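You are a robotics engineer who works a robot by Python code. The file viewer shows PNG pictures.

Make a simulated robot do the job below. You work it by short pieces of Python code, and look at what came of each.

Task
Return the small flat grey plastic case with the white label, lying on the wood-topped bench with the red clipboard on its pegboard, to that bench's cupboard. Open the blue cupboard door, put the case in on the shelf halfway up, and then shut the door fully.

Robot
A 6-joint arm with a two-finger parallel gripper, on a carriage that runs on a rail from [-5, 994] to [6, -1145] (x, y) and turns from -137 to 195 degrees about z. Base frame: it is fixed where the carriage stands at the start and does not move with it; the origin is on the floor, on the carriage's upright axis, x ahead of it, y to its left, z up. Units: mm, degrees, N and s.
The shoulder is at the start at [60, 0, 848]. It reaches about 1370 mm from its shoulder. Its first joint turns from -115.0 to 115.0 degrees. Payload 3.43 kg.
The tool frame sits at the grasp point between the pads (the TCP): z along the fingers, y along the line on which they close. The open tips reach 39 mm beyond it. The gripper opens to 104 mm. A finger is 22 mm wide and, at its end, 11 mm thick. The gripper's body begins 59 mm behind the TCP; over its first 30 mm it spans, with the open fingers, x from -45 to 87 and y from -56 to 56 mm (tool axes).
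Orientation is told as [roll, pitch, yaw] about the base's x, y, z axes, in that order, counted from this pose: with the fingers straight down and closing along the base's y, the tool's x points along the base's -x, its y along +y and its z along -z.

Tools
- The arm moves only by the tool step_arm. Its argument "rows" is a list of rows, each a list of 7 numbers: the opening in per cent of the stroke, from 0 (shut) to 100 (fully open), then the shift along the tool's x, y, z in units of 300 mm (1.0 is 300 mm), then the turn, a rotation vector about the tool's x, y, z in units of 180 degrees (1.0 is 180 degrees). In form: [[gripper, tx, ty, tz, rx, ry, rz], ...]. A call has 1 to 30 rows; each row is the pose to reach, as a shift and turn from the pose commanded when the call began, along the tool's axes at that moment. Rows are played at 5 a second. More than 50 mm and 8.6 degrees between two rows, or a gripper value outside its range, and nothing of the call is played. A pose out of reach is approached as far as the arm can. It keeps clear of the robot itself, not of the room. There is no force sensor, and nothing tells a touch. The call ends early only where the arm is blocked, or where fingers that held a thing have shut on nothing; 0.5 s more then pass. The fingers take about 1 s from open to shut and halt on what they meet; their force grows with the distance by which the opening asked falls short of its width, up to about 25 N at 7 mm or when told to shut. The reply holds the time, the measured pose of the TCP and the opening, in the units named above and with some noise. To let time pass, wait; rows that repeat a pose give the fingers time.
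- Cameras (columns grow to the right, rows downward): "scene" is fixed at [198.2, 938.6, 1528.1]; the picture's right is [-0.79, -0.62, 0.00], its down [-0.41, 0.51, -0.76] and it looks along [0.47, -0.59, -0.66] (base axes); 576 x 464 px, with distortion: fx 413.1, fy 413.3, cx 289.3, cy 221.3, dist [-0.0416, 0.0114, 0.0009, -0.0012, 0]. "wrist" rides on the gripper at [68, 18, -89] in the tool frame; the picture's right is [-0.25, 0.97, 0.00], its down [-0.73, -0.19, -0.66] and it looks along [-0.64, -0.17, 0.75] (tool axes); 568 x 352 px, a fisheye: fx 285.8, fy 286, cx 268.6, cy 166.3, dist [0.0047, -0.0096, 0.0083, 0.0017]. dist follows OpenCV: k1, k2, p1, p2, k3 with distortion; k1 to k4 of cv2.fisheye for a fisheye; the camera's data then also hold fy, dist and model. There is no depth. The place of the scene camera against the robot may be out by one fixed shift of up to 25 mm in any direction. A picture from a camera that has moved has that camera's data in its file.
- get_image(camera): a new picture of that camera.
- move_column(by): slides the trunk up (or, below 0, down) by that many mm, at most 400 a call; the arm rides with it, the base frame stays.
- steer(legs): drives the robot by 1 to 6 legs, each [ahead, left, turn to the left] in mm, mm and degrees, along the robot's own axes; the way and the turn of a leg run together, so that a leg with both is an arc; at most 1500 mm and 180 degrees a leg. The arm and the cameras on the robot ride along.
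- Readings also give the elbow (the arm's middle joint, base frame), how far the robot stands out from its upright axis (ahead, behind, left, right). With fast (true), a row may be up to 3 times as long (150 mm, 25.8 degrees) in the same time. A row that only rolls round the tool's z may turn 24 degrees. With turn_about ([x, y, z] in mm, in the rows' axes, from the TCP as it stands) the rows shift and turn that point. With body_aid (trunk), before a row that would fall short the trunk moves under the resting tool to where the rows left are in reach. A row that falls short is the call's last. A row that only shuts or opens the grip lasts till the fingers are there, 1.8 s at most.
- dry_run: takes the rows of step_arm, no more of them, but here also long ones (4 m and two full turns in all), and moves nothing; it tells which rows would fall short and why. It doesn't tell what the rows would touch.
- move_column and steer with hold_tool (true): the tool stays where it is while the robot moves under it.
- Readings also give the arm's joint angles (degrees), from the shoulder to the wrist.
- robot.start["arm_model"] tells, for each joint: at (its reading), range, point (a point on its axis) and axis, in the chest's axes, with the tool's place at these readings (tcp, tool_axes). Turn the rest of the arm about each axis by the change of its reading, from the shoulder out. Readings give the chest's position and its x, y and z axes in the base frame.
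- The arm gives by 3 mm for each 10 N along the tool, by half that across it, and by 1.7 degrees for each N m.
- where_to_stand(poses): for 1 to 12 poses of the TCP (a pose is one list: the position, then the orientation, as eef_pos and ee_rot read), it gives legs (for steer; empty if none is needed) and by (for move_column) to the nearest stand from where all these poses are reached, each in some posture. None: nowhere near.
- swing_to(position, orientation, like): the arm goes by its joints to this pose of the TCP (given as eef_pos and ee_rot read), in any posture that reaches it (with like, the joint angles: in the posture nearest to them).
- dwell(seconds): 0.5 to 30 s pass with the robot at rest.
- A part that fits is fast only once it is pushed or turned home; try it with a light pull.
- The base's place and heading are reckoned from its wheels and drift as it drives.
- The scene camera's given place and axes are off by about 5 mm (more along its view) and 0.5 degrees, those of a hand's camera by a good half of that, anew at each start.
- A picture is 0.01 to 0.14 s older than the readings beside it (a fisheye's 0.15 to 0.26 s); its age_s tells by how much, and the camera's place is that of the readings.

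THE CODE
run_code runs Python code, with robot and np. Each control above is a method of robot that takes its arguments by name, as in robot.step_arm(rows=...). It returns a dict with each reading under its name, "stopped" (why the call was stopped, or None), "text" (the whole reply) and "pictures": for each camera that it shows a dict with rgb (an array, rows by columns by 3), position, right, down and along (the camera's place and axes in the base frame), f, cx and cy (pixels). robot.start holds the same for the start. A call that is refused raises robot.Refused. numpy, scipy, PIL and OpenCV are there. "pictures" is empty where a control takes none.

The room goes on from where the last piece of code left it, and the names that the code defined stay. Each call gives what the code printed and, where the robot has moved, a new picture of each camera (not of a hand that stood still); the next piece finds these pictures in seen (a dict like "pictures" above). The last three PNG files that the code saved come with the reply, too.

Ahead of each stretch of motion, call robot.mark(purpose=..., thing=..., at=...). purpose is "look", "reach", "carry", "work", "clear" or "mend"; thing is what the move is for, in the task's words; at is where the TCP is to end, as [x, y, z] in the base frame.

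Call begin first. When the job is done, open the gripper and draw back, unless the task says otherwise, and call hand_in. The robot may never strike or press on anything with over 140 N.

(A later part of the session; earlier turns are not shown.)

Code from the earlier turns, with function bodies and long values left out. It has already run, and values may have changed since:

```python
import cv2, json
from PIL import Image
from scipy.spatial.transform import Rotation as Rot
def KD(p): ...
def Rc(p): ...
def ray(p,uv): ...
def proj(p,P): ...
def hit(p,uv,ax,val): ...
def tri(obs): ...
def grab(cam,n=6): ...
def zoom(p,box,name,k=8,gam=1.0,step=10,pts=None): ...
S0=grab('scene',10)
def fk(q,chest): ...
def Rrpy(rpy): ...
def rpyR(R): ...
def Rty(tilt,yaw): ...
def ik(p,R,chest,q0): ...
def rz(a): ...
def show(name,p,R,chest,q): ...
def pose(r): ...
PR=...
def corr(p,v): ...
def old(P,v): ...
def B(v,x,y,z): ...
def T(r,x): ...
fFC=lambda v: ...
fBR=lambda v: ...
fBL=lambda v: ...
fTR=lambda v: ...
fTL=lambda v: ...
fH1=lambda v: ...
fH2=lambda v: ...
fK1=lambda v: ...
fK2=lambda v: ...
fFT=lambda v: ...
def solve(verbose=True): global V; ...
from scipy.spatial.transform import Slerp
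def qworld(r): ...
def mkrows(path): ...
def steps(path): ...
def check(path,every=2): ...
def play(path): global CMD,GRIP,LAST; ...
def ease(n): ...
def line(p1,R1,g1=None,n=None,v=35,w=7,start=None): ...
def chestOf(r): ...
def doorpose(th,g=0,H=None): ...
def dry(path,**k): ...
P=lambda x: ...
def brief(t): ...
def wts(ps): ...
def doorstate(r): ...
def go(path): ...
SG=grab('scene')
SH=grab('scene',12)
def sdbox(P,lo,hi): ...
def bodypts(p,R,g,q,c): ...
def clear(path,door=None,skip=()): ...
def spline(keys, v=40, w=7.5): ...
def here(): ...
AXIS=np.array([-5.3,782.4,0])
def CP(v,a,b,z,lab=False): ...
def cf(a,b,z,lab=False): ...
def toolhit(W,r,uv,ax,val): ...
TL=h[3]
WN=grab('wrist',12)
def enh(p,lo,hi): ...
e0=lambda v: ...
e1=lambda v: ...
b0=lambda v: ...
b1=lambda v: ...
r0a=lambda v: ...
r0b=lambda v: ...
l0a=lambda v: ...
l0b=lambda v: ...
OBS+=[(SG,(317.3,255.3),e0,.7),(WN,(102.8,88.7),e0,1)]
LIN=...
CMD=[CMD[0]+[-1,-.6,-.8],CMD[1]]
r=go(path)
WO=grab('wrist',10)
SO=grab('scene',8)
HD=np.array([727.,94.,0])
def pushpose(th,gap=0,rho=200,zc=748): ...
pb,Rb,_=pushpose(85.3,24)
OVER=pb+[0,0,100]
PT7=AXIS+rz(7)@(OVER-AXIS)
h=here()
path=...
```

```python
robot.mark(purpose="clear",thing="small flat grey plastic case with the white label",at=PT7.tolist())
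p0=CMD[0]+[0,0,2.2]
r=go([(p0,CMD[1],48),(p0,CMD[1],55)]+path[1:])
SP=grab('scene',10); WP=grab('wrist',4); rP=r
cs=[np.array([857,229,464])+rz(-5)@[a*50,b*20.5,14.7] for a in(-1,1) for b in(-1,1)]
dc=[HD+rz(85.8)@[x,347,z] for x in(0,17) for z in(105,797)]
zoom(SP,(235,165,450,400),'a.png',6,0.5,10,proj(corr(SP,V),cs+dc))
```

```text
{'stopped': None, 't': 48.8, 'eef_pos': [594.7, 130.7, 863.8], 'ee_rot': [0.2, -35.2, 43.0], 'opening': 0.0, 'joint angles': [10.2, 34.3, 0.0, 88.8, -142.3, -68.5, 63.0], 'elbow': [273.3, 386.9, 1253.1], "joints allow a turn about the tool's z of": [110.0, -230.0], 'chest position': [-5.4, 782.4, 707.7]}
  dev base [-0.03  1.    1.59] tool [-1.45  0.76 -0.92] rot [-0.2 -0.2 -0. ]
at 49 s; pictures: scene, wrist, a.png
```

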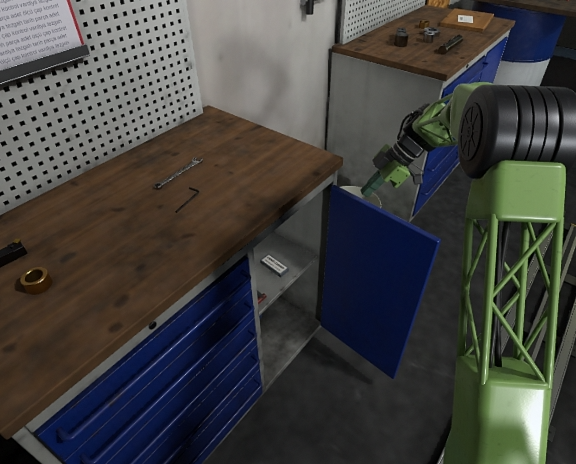

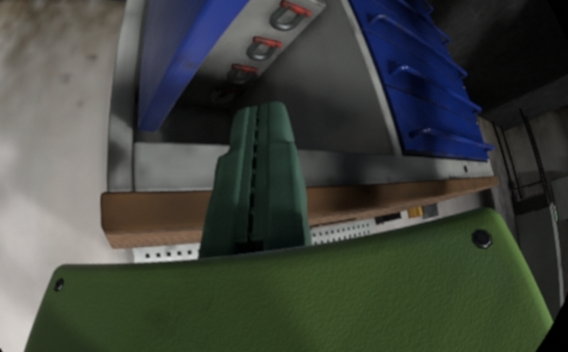

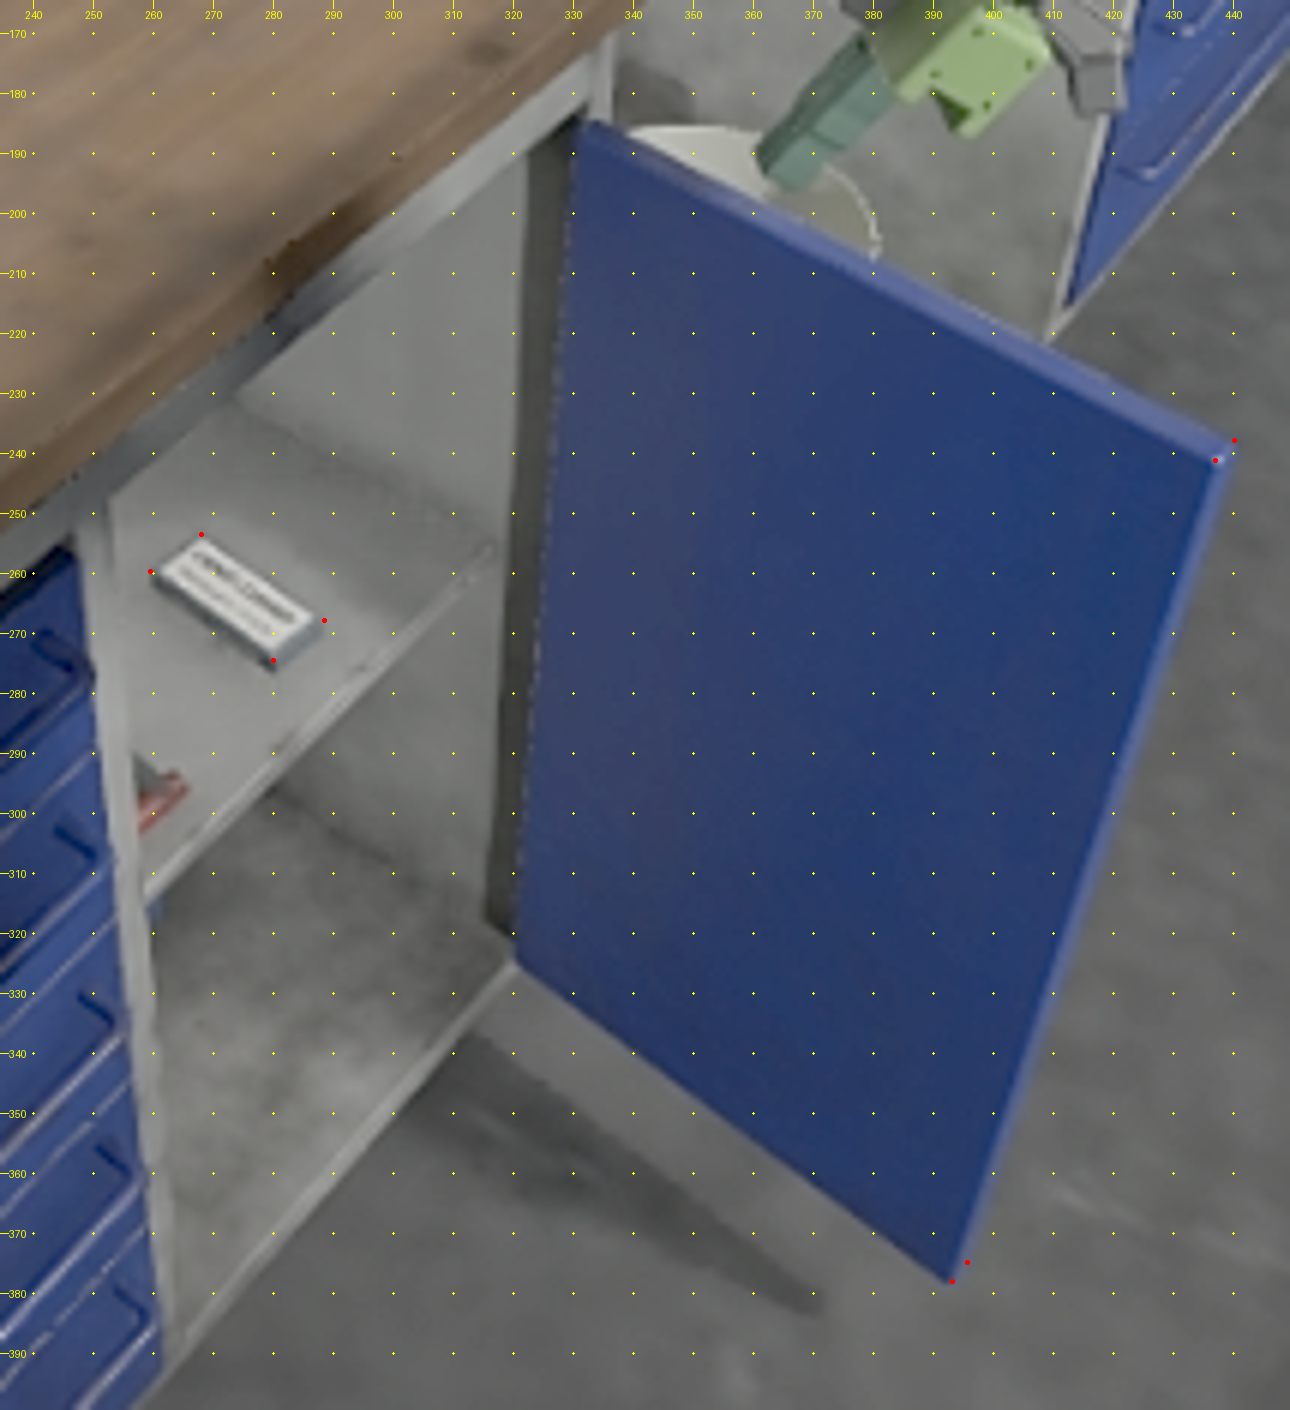

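```python
robot.mark(purpose="reach",thing="blue cupboard door",at=pb.tolist())
r=robot.steer(legs=[[0,0,-7]]); print(r['text']); LAST=r; CMD=list(pose(r))
_bp=bodypts
def bodypts(p,R,g,q,c):
    o=_bp(p,R,g,q,c); o['tips']=(o['tips'][0]-R[:,2]*.143*(100-g),0); return o
ths=[85.3,83,79,74,68,62,56,50,44,38,32,26,20.5,15.5,11,7.5,4.5,2.5,1,0,0]
gaps=[4]+[0]*(len(ths)-2)+[-2]
path=[(CMD[0]*.8+pb*.2,Rb,0),(CMD[0]*.45+pb*.55,Rb,0),(pushpose(85.3,21)[0]+[0,0,15],Rb,0),(pushpose(85.3,12)[0]+[0,0,3],Rb,0)]+[pushpose(t,g) for t,g in zip(ths,gaps)]
check(path,3); clear(path,door=[85.3]*4+ths)
```

```text
t: 49.8
eef_pos: [510.9, 63.4, 863.8]
ee_rot: [0.2, -35.2, 36.0]
opening: 0.0
joint angles: [10.2, 34.3, 0.0, 88.9, -142.2, -68.3, 62.9]
elbow: [225.3, 353.9, 1252.6]
trunk travel left (down, up): [-323.0, 667.0]
robot x, y, heading: [-5.9, 780.3, -52.8]
stands out: [1808.0, 434.0, 396.0, 1403.0]
chest position: [-5.5, 782.4, 707.6]
chest axes: [[0.6045, -0.7966, 0.0], [0.7966, 0.6045, 0.0], [0.0, 0.0, 1.0]]
rows 25 max step (np.float64(35.563022504380875), np.float64(13.887391272689513))
  [511  63 843] [  62   37   86 -147  -75   54] marg 17 err 0.0 elb [ 241  333 1230] fa [ 310  201 1189] wr [ 432  -31 1019]
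  [512  73 765] [  62   40   91 -145  -68   49] marg 19 err 0.0 elb [ 255  313 1208] fa [ 322  188 1146] wr [433 -21 941]
  [514 108 762] [  61   38   97 -142  -64   49] marg 22 err 0.0 elb [ 253  332 1224] fa [ 320  211 1154] wr [428  16 935]
  [529 168 761] [  59   35  105 -132  -57   49] marg 32 err 0.0 elb [ 253  366 1249] fa [ 320  255 1166] wr [424  83 927]
  [564 223 759] [  55   32  112 -120  -51   48] marg 35 err 0.0 elb [ 265  399 1265] fa [ 336  298 1172] wr [440 149 918]
  [614 263 758] [  50   32  116 -106  -45   47] marg 31 err 0.0 elb [ 288  426 1271] fa [ 364  335 1172] wr [472 206 908]
  [662 283 757] [ 46  32 116 -94 -41  45] marg 31 err 0.0 elb [ 313  443 1268] fa [ 394  359 1167] wr [508 241 900]
  [690 289 756] [ 44  33 116 -87 -39  43] marg 31 err 0.0 elb [ 328  450 1264] fa [ 412  370 1162] wr [530 257 895]
  [700 290 756] [ 43  33 116 -85 -38  43] marg 31 err 0.0 elb [ 334  452 1262] fa [ 419  373 1160] wr [539 261 894]
every row is in reach
q1 [ 9.6  9.6  9.5  9.2  8.9  8.6  8.3  7.8  7.   6.1  5.   3.7  2.2  0.7
 -1.  -2.7 -4.3 -5.7 -6.9 -7.8 -8.6 -9.1 -9.4 -9.7 -9.8]
near {('tips', 'door'): (-3, 24), ('body', 'door'): (38, 5), ('wrist', 'door'): (38, 5), ('body', 'top'): (30, 24), ('body', 'rail'): (32, 24), ('tips', 'rail'): (37, 24), ('wrist', 'top'): (47, 24), ('wrist', 'rail'): (53, 24)}
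at 50 s; pictures: scene, wrist
```

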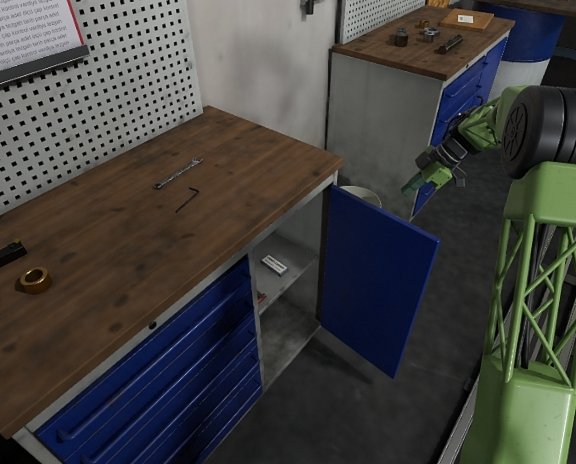

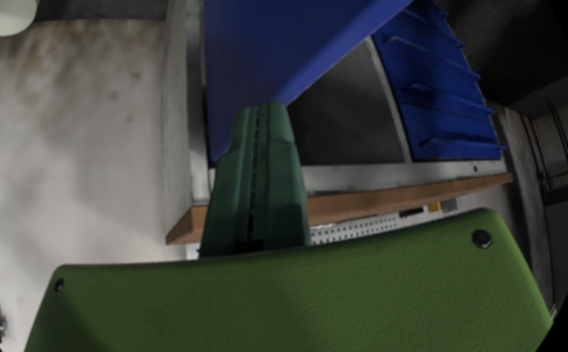

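```python
def pushpose(th,gap=0,rho=200):
    s=np.clip(th/85.3,0,1); R=Rty(50-13*s,10+30*s); M=rz(th+.5); n=M[:,0]; u=M[:,1]
    tip=np.array([R@[x,y,24.7] for x in(-10.5,10.5) for y in(-10,10)])
    p=HD+u*rho+[0,0,752+10*s]-R@[-10.5,0,24.7]
    p=p-n*(((p+tip-HD)@n).max()+gap)
    return (p,R,0)
def bodypts(p,R,g,q,c):
    o=_bp(p,R,g,q,c); o['tips']=(o['tips'][0]-R[:,2]*.143*(100-g),0)
    o['body']=(np.array([p+R@[x,y,z] for x in np.linspace(-45,25,15) for y in(-56,0,56) for z in(-59,-115)]),0); return o
pb,Rb,_=pushpose(85.3,22)
sl=Slerp([0,1],Rot.from_matrix([CMD[1],Rb]))
path=[(CMD[0]*(1-s)+pb*s,sl(s).as_matrix(),0) for s in(.18,.52,.85)]+[(pushpose(85.3,13)[0]+[0,0,3],Rb,0)]+[pushpose(t,g) for t,g in zip(ths,gaps)]
print(steps(path)); clear(path,door=[85.3]*4+ths); print(dry(path))
```

```text
(np.float64(30.077425517576025), np.float64(2.2997847574136823))
q1 [10.2 10.3 10.5 10.2  9.9  9.6  9.2  8.6  7.7  6.6  5.4  4.   2.4  0.7
 -1.  -2.8 -4.4 -5.8 -7.  -7.9 -8.6 -9.1 -9.5 -9.7 -9.8]
near {('tips', 'door'): (-3, 24), ('body', 'door'): (25, 5), ('wrist', 'door'): (41, 5), ('body', 'top'): (27, 24), ('tips', 'rail'): (33, 24), ('body', 'rail'): (32, 24), ('wrist', 'top'): (46, 24), ('wrist', 'rail'): (53, 24)}
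every row is in reach
at 50 s; pictures: scene, wrist
```

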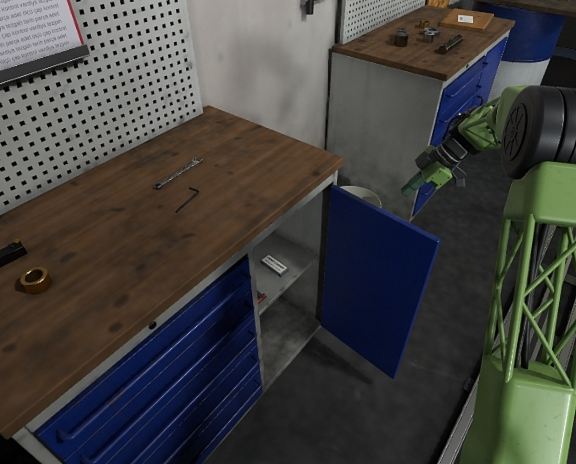

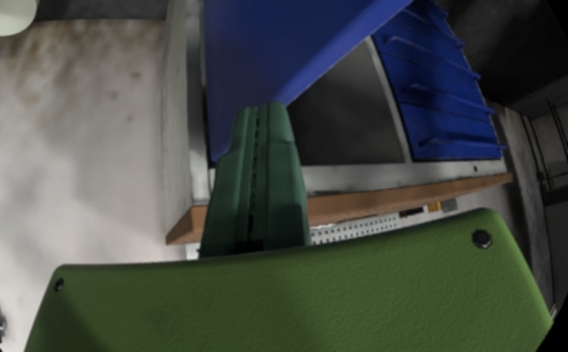

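```python
robot.mark(purpose="work",thing="blue cupboard door",at=path[-1][0].tolist())
r=go(path)
SQ=grab('scene',12); WQ=grab('wrist',6); rQ=r
def side(A,Bp,box,name,k=8):
    zoom(A,box,'/tmp/l.jpg',k,0.5);zoom(Bp,box,'/tmp/r.jpg',k,0.5)
    Image.fromarray(np.hstack([np.array(Image.open('/tmp/l.jpg')),np.array(Image.open('/tmp/r.jpg'))])).save(name)
side(S0,SQ,(240,225,310,400),'a.png')
```

```text
{'stopped': None, 't': 55.2, 'eef_pos': [701.8, 289.2, 759.9], 'ee_rot': [0.4, -50.0, 9.7], 'opening': 0.0, 'joint angles': [-9.6, 32.8, 0.0, 115.2, -85.5, -38.2, 43.8], 'elbow': [332.3, 453.3, 1262.7], "joints allow a turn about the tool's z of": [130.0, -210.0], 'chest position': [-5.4, 782.3, 707.6]}
  dev base [ 1.48 -0.34  0.07] tool [-0.95 -0.59  1.03] rot [-0.17 -0.    0.19]
at 55 s; pictures: scene, wrist, a.png
```

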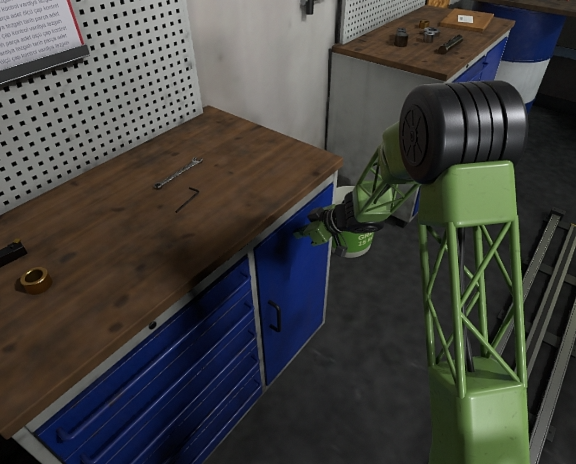

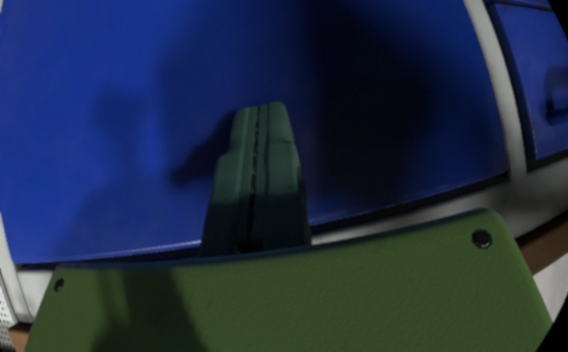

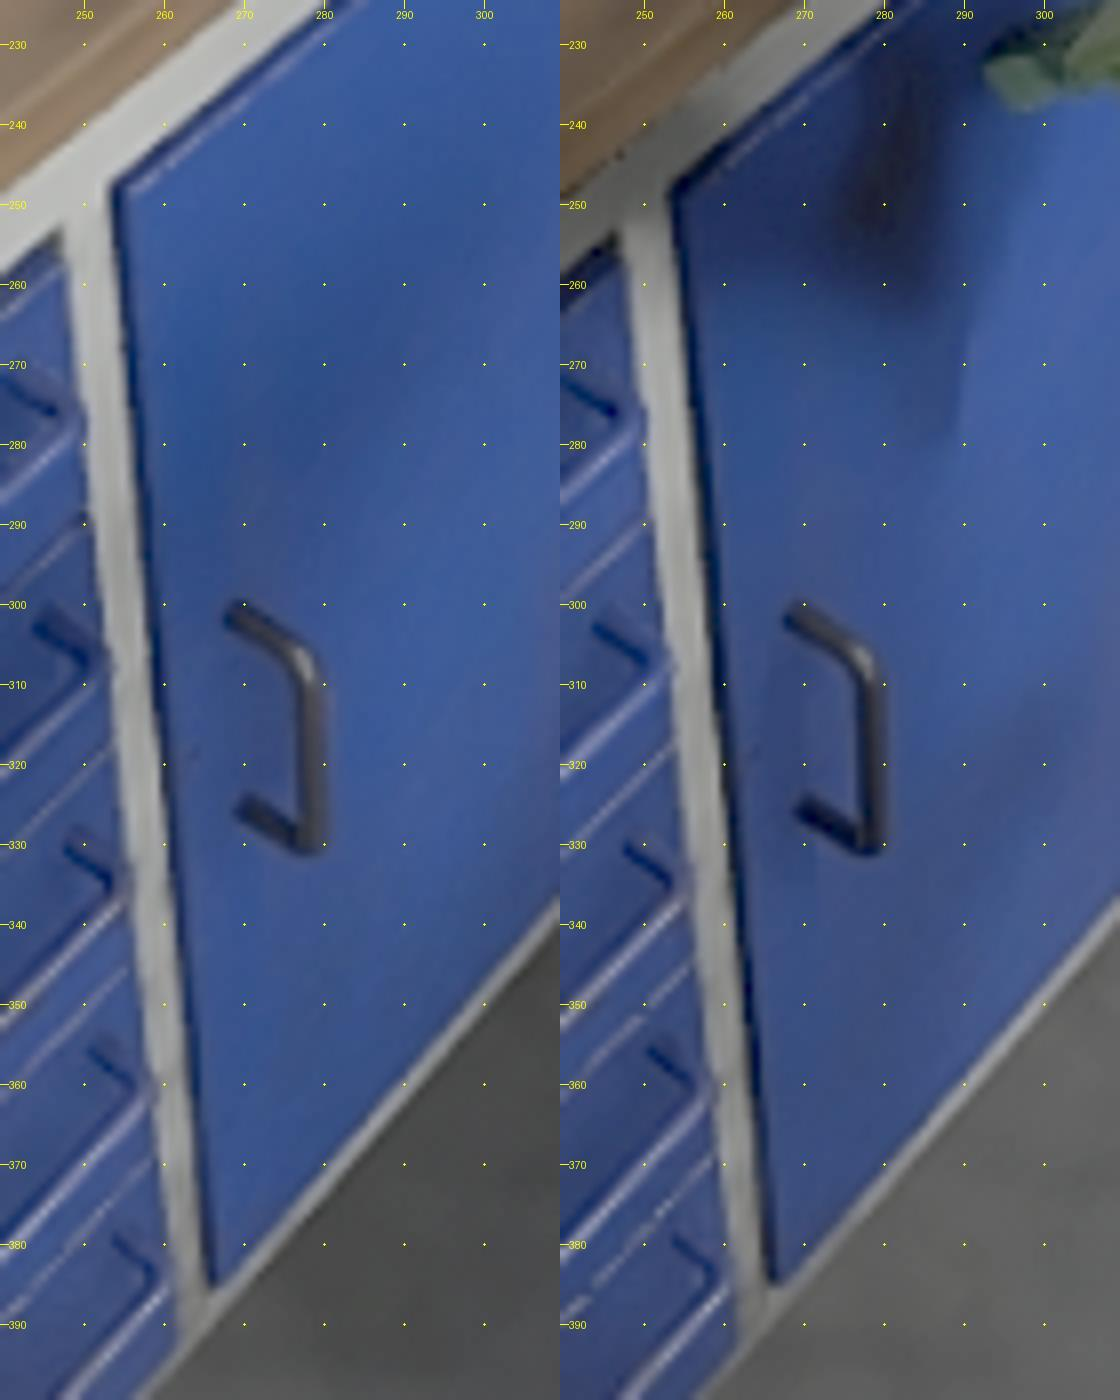

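```python
END=CMD[0]+[-120,0,45]
robot.mark(purpose="clear",thing="blue cupboard door",at=END.tolist())
path=line(END,CMD[1],100,n=6); path[0]=(path[0][0],path[0][1],0)
r=go(path)
SR=grab('scene',12)
def shift(A,Bp,box):
    x0,y0,x1,y1=box; f=lambda p:np.log(p['rgb'][y0:y1,x0:x1,2].astype(np.float32)+10)
    cc,M=cv2.findTransformECC(f(A),f(Bp),np.eye(2,3,dtype=np.float32),cv2.MOTION_TRANSLATION,(3,100,1e-5),None,1); return round(cc,2),M[:,2]
for n,b in dict(handle=(263,295,286,336),wrench=(148,152,208,193),hexkey=(170,183,203,216),ring=(12,262,56,298),drawers=(150,320,250,400)).items(): print(n,shift(S0,SR,b))
side(S0,SR,(240,170,345,400),'a.png',6)
```

```text
{'stopped': None, 't': 56.8, 'eef_pos': [581.1, 287.7, 803.0], 'ee_rot': [-0.3, -50.1, 10.0], 'opening': 103.7, 'joint angles': [-2.0, 25.2, 0.0, 123.8, -90.4, -41.9, 41.9], 'elbow': [244.6, 475.5, 1311.6], "joints allow a turn about the tool's z of": [130.0, -210.0], 'chest position': [-5.4, 782.3, 707.6]}
  dev base [ 0.78 -1.84 -1.83] tool [ 1.12 -1.94  1.52] rot [ 0.3 -0.1  0. ]
handle (0.75, array([0.25, 0.18], dtype=float32))
wrench (0.99, array([0.04, 0.03], dtype=float32))
hexkey (0.99, array([-0.  , -0.01], dtype=float32))
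ring (1.0, array([ 0.02, -0.  ], dtype=float32))
Traceback (most recent call last):
  File "code42", line 10, in <module>
    for n,b in dict(handle=(263,295,286,336),wrench=(148,152,208,193),hexkey=(170,183,203,216),ring=(12,262,56,298),drawers=(150,320,250,400)).items(): print(n,shift(S0,SR,b))
                                                                                                                                                                ~~~~~^^^^^^^^^
  File "code42", line 9, in shift
    cc,M=cv2.findTransformECC(f(A),f(Bp),np.eye(2,3,dtype=np.float32),cv2.MOTION_TRANSLATION,(3,100,1e-5),None,1); return round(cc,2),M[:,2]
         ~~~~~~~~~~~~~~~~~~~~^^^^^^^^^^^^^^^^^^^^^^^^^^^^^^^^^^^^^^^^^^^^^^^^^^^^^^^^^^^^^^^^^^^^^^^^^^^^^^^^^^^^
cv2.error: OpenCV(4.12.0) /io/opencv/modules/video/src/ecc.cpp:589: error: (-7:Iterations do not converge) The algorithm stopped before its convergence. The correlation is going to be minimized. Images may be uncorrelated or non-overlapped in function 'findTransformECC'
at 57 s; pictures: scene, wrist
```

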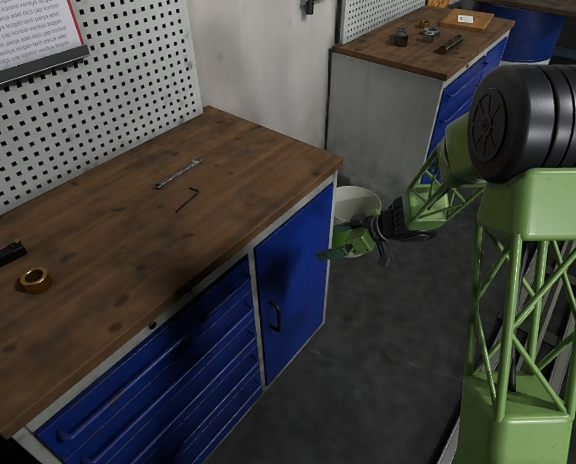

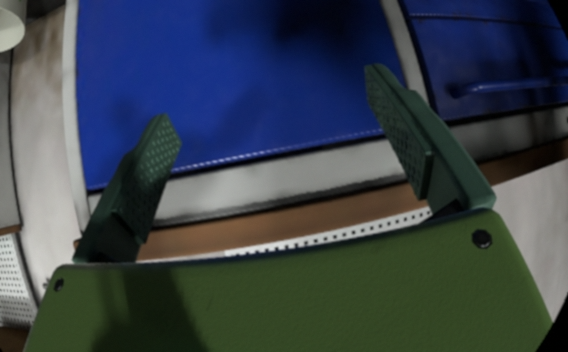

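```python
side(S0,SR,(190,170,345,430),'a.png',5)
```

```text
at 57 s; pictures: a.png
```

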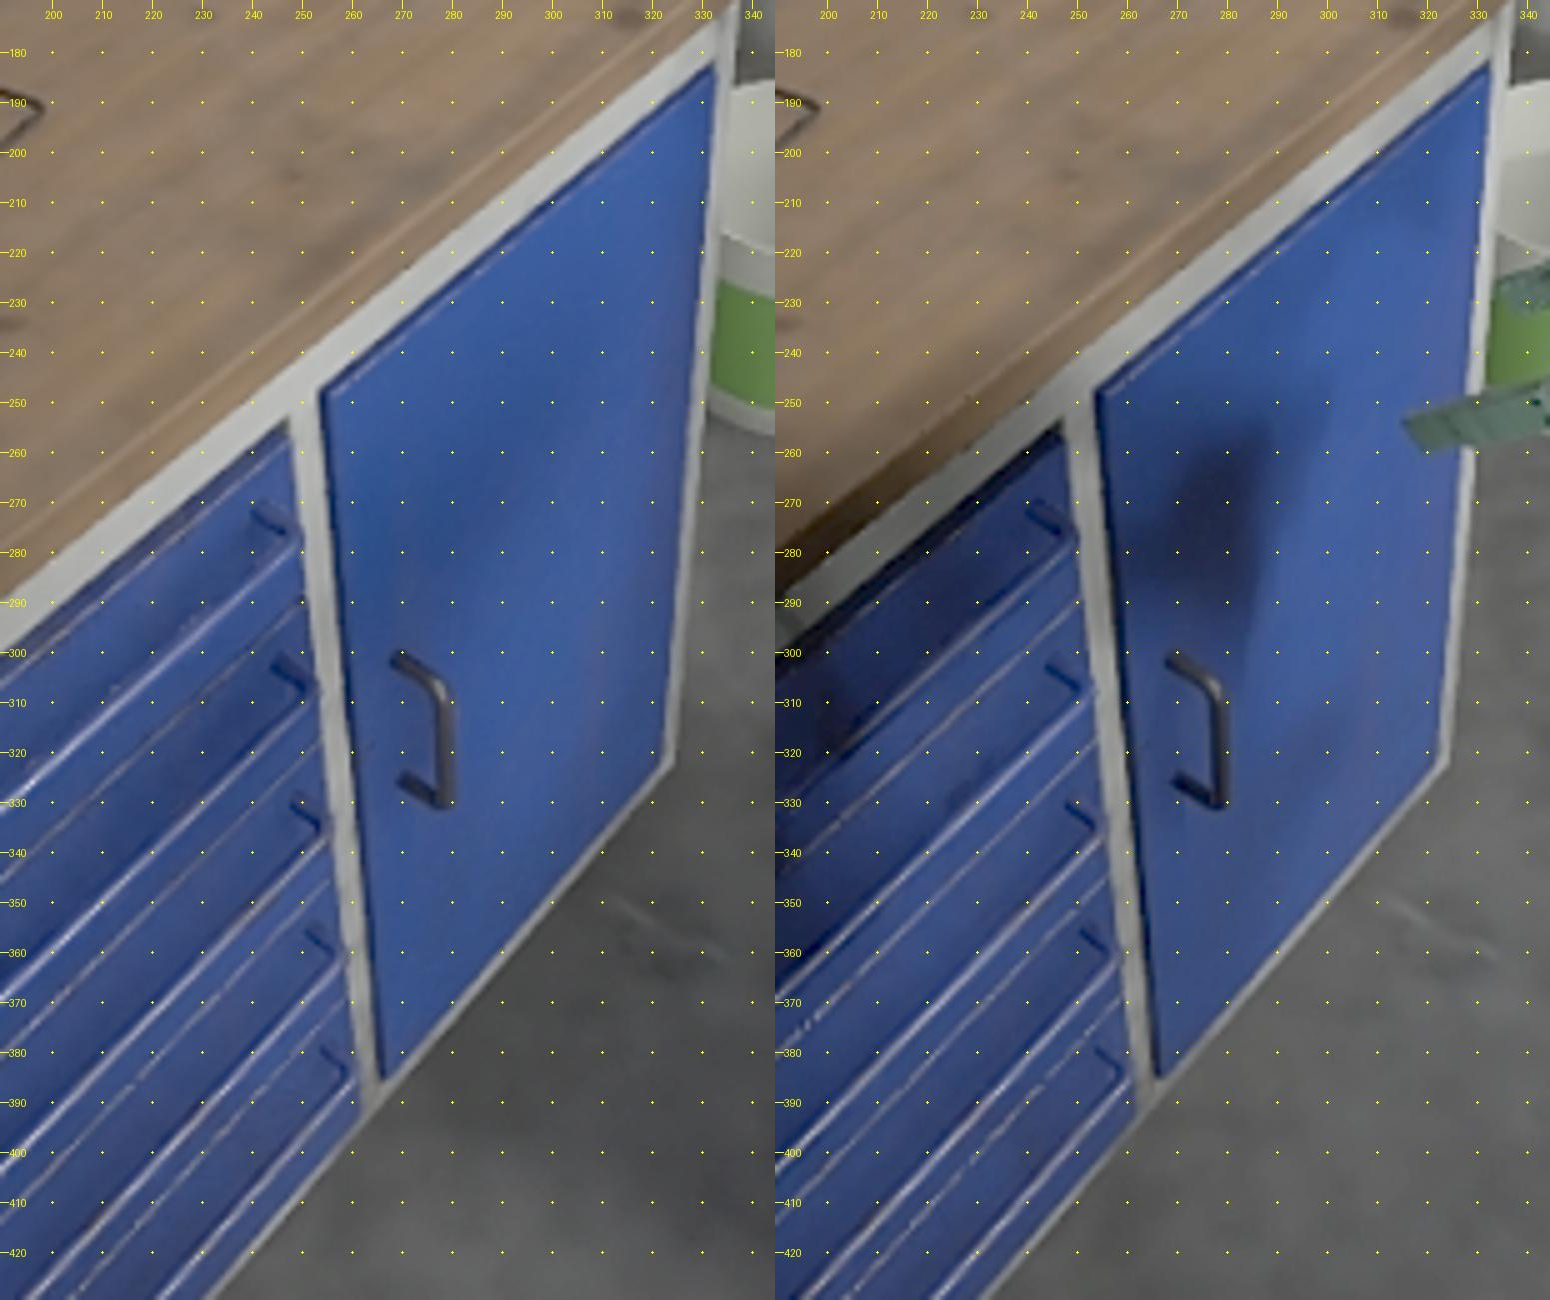

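Request:
hand_in()

```text
Handed in.
```

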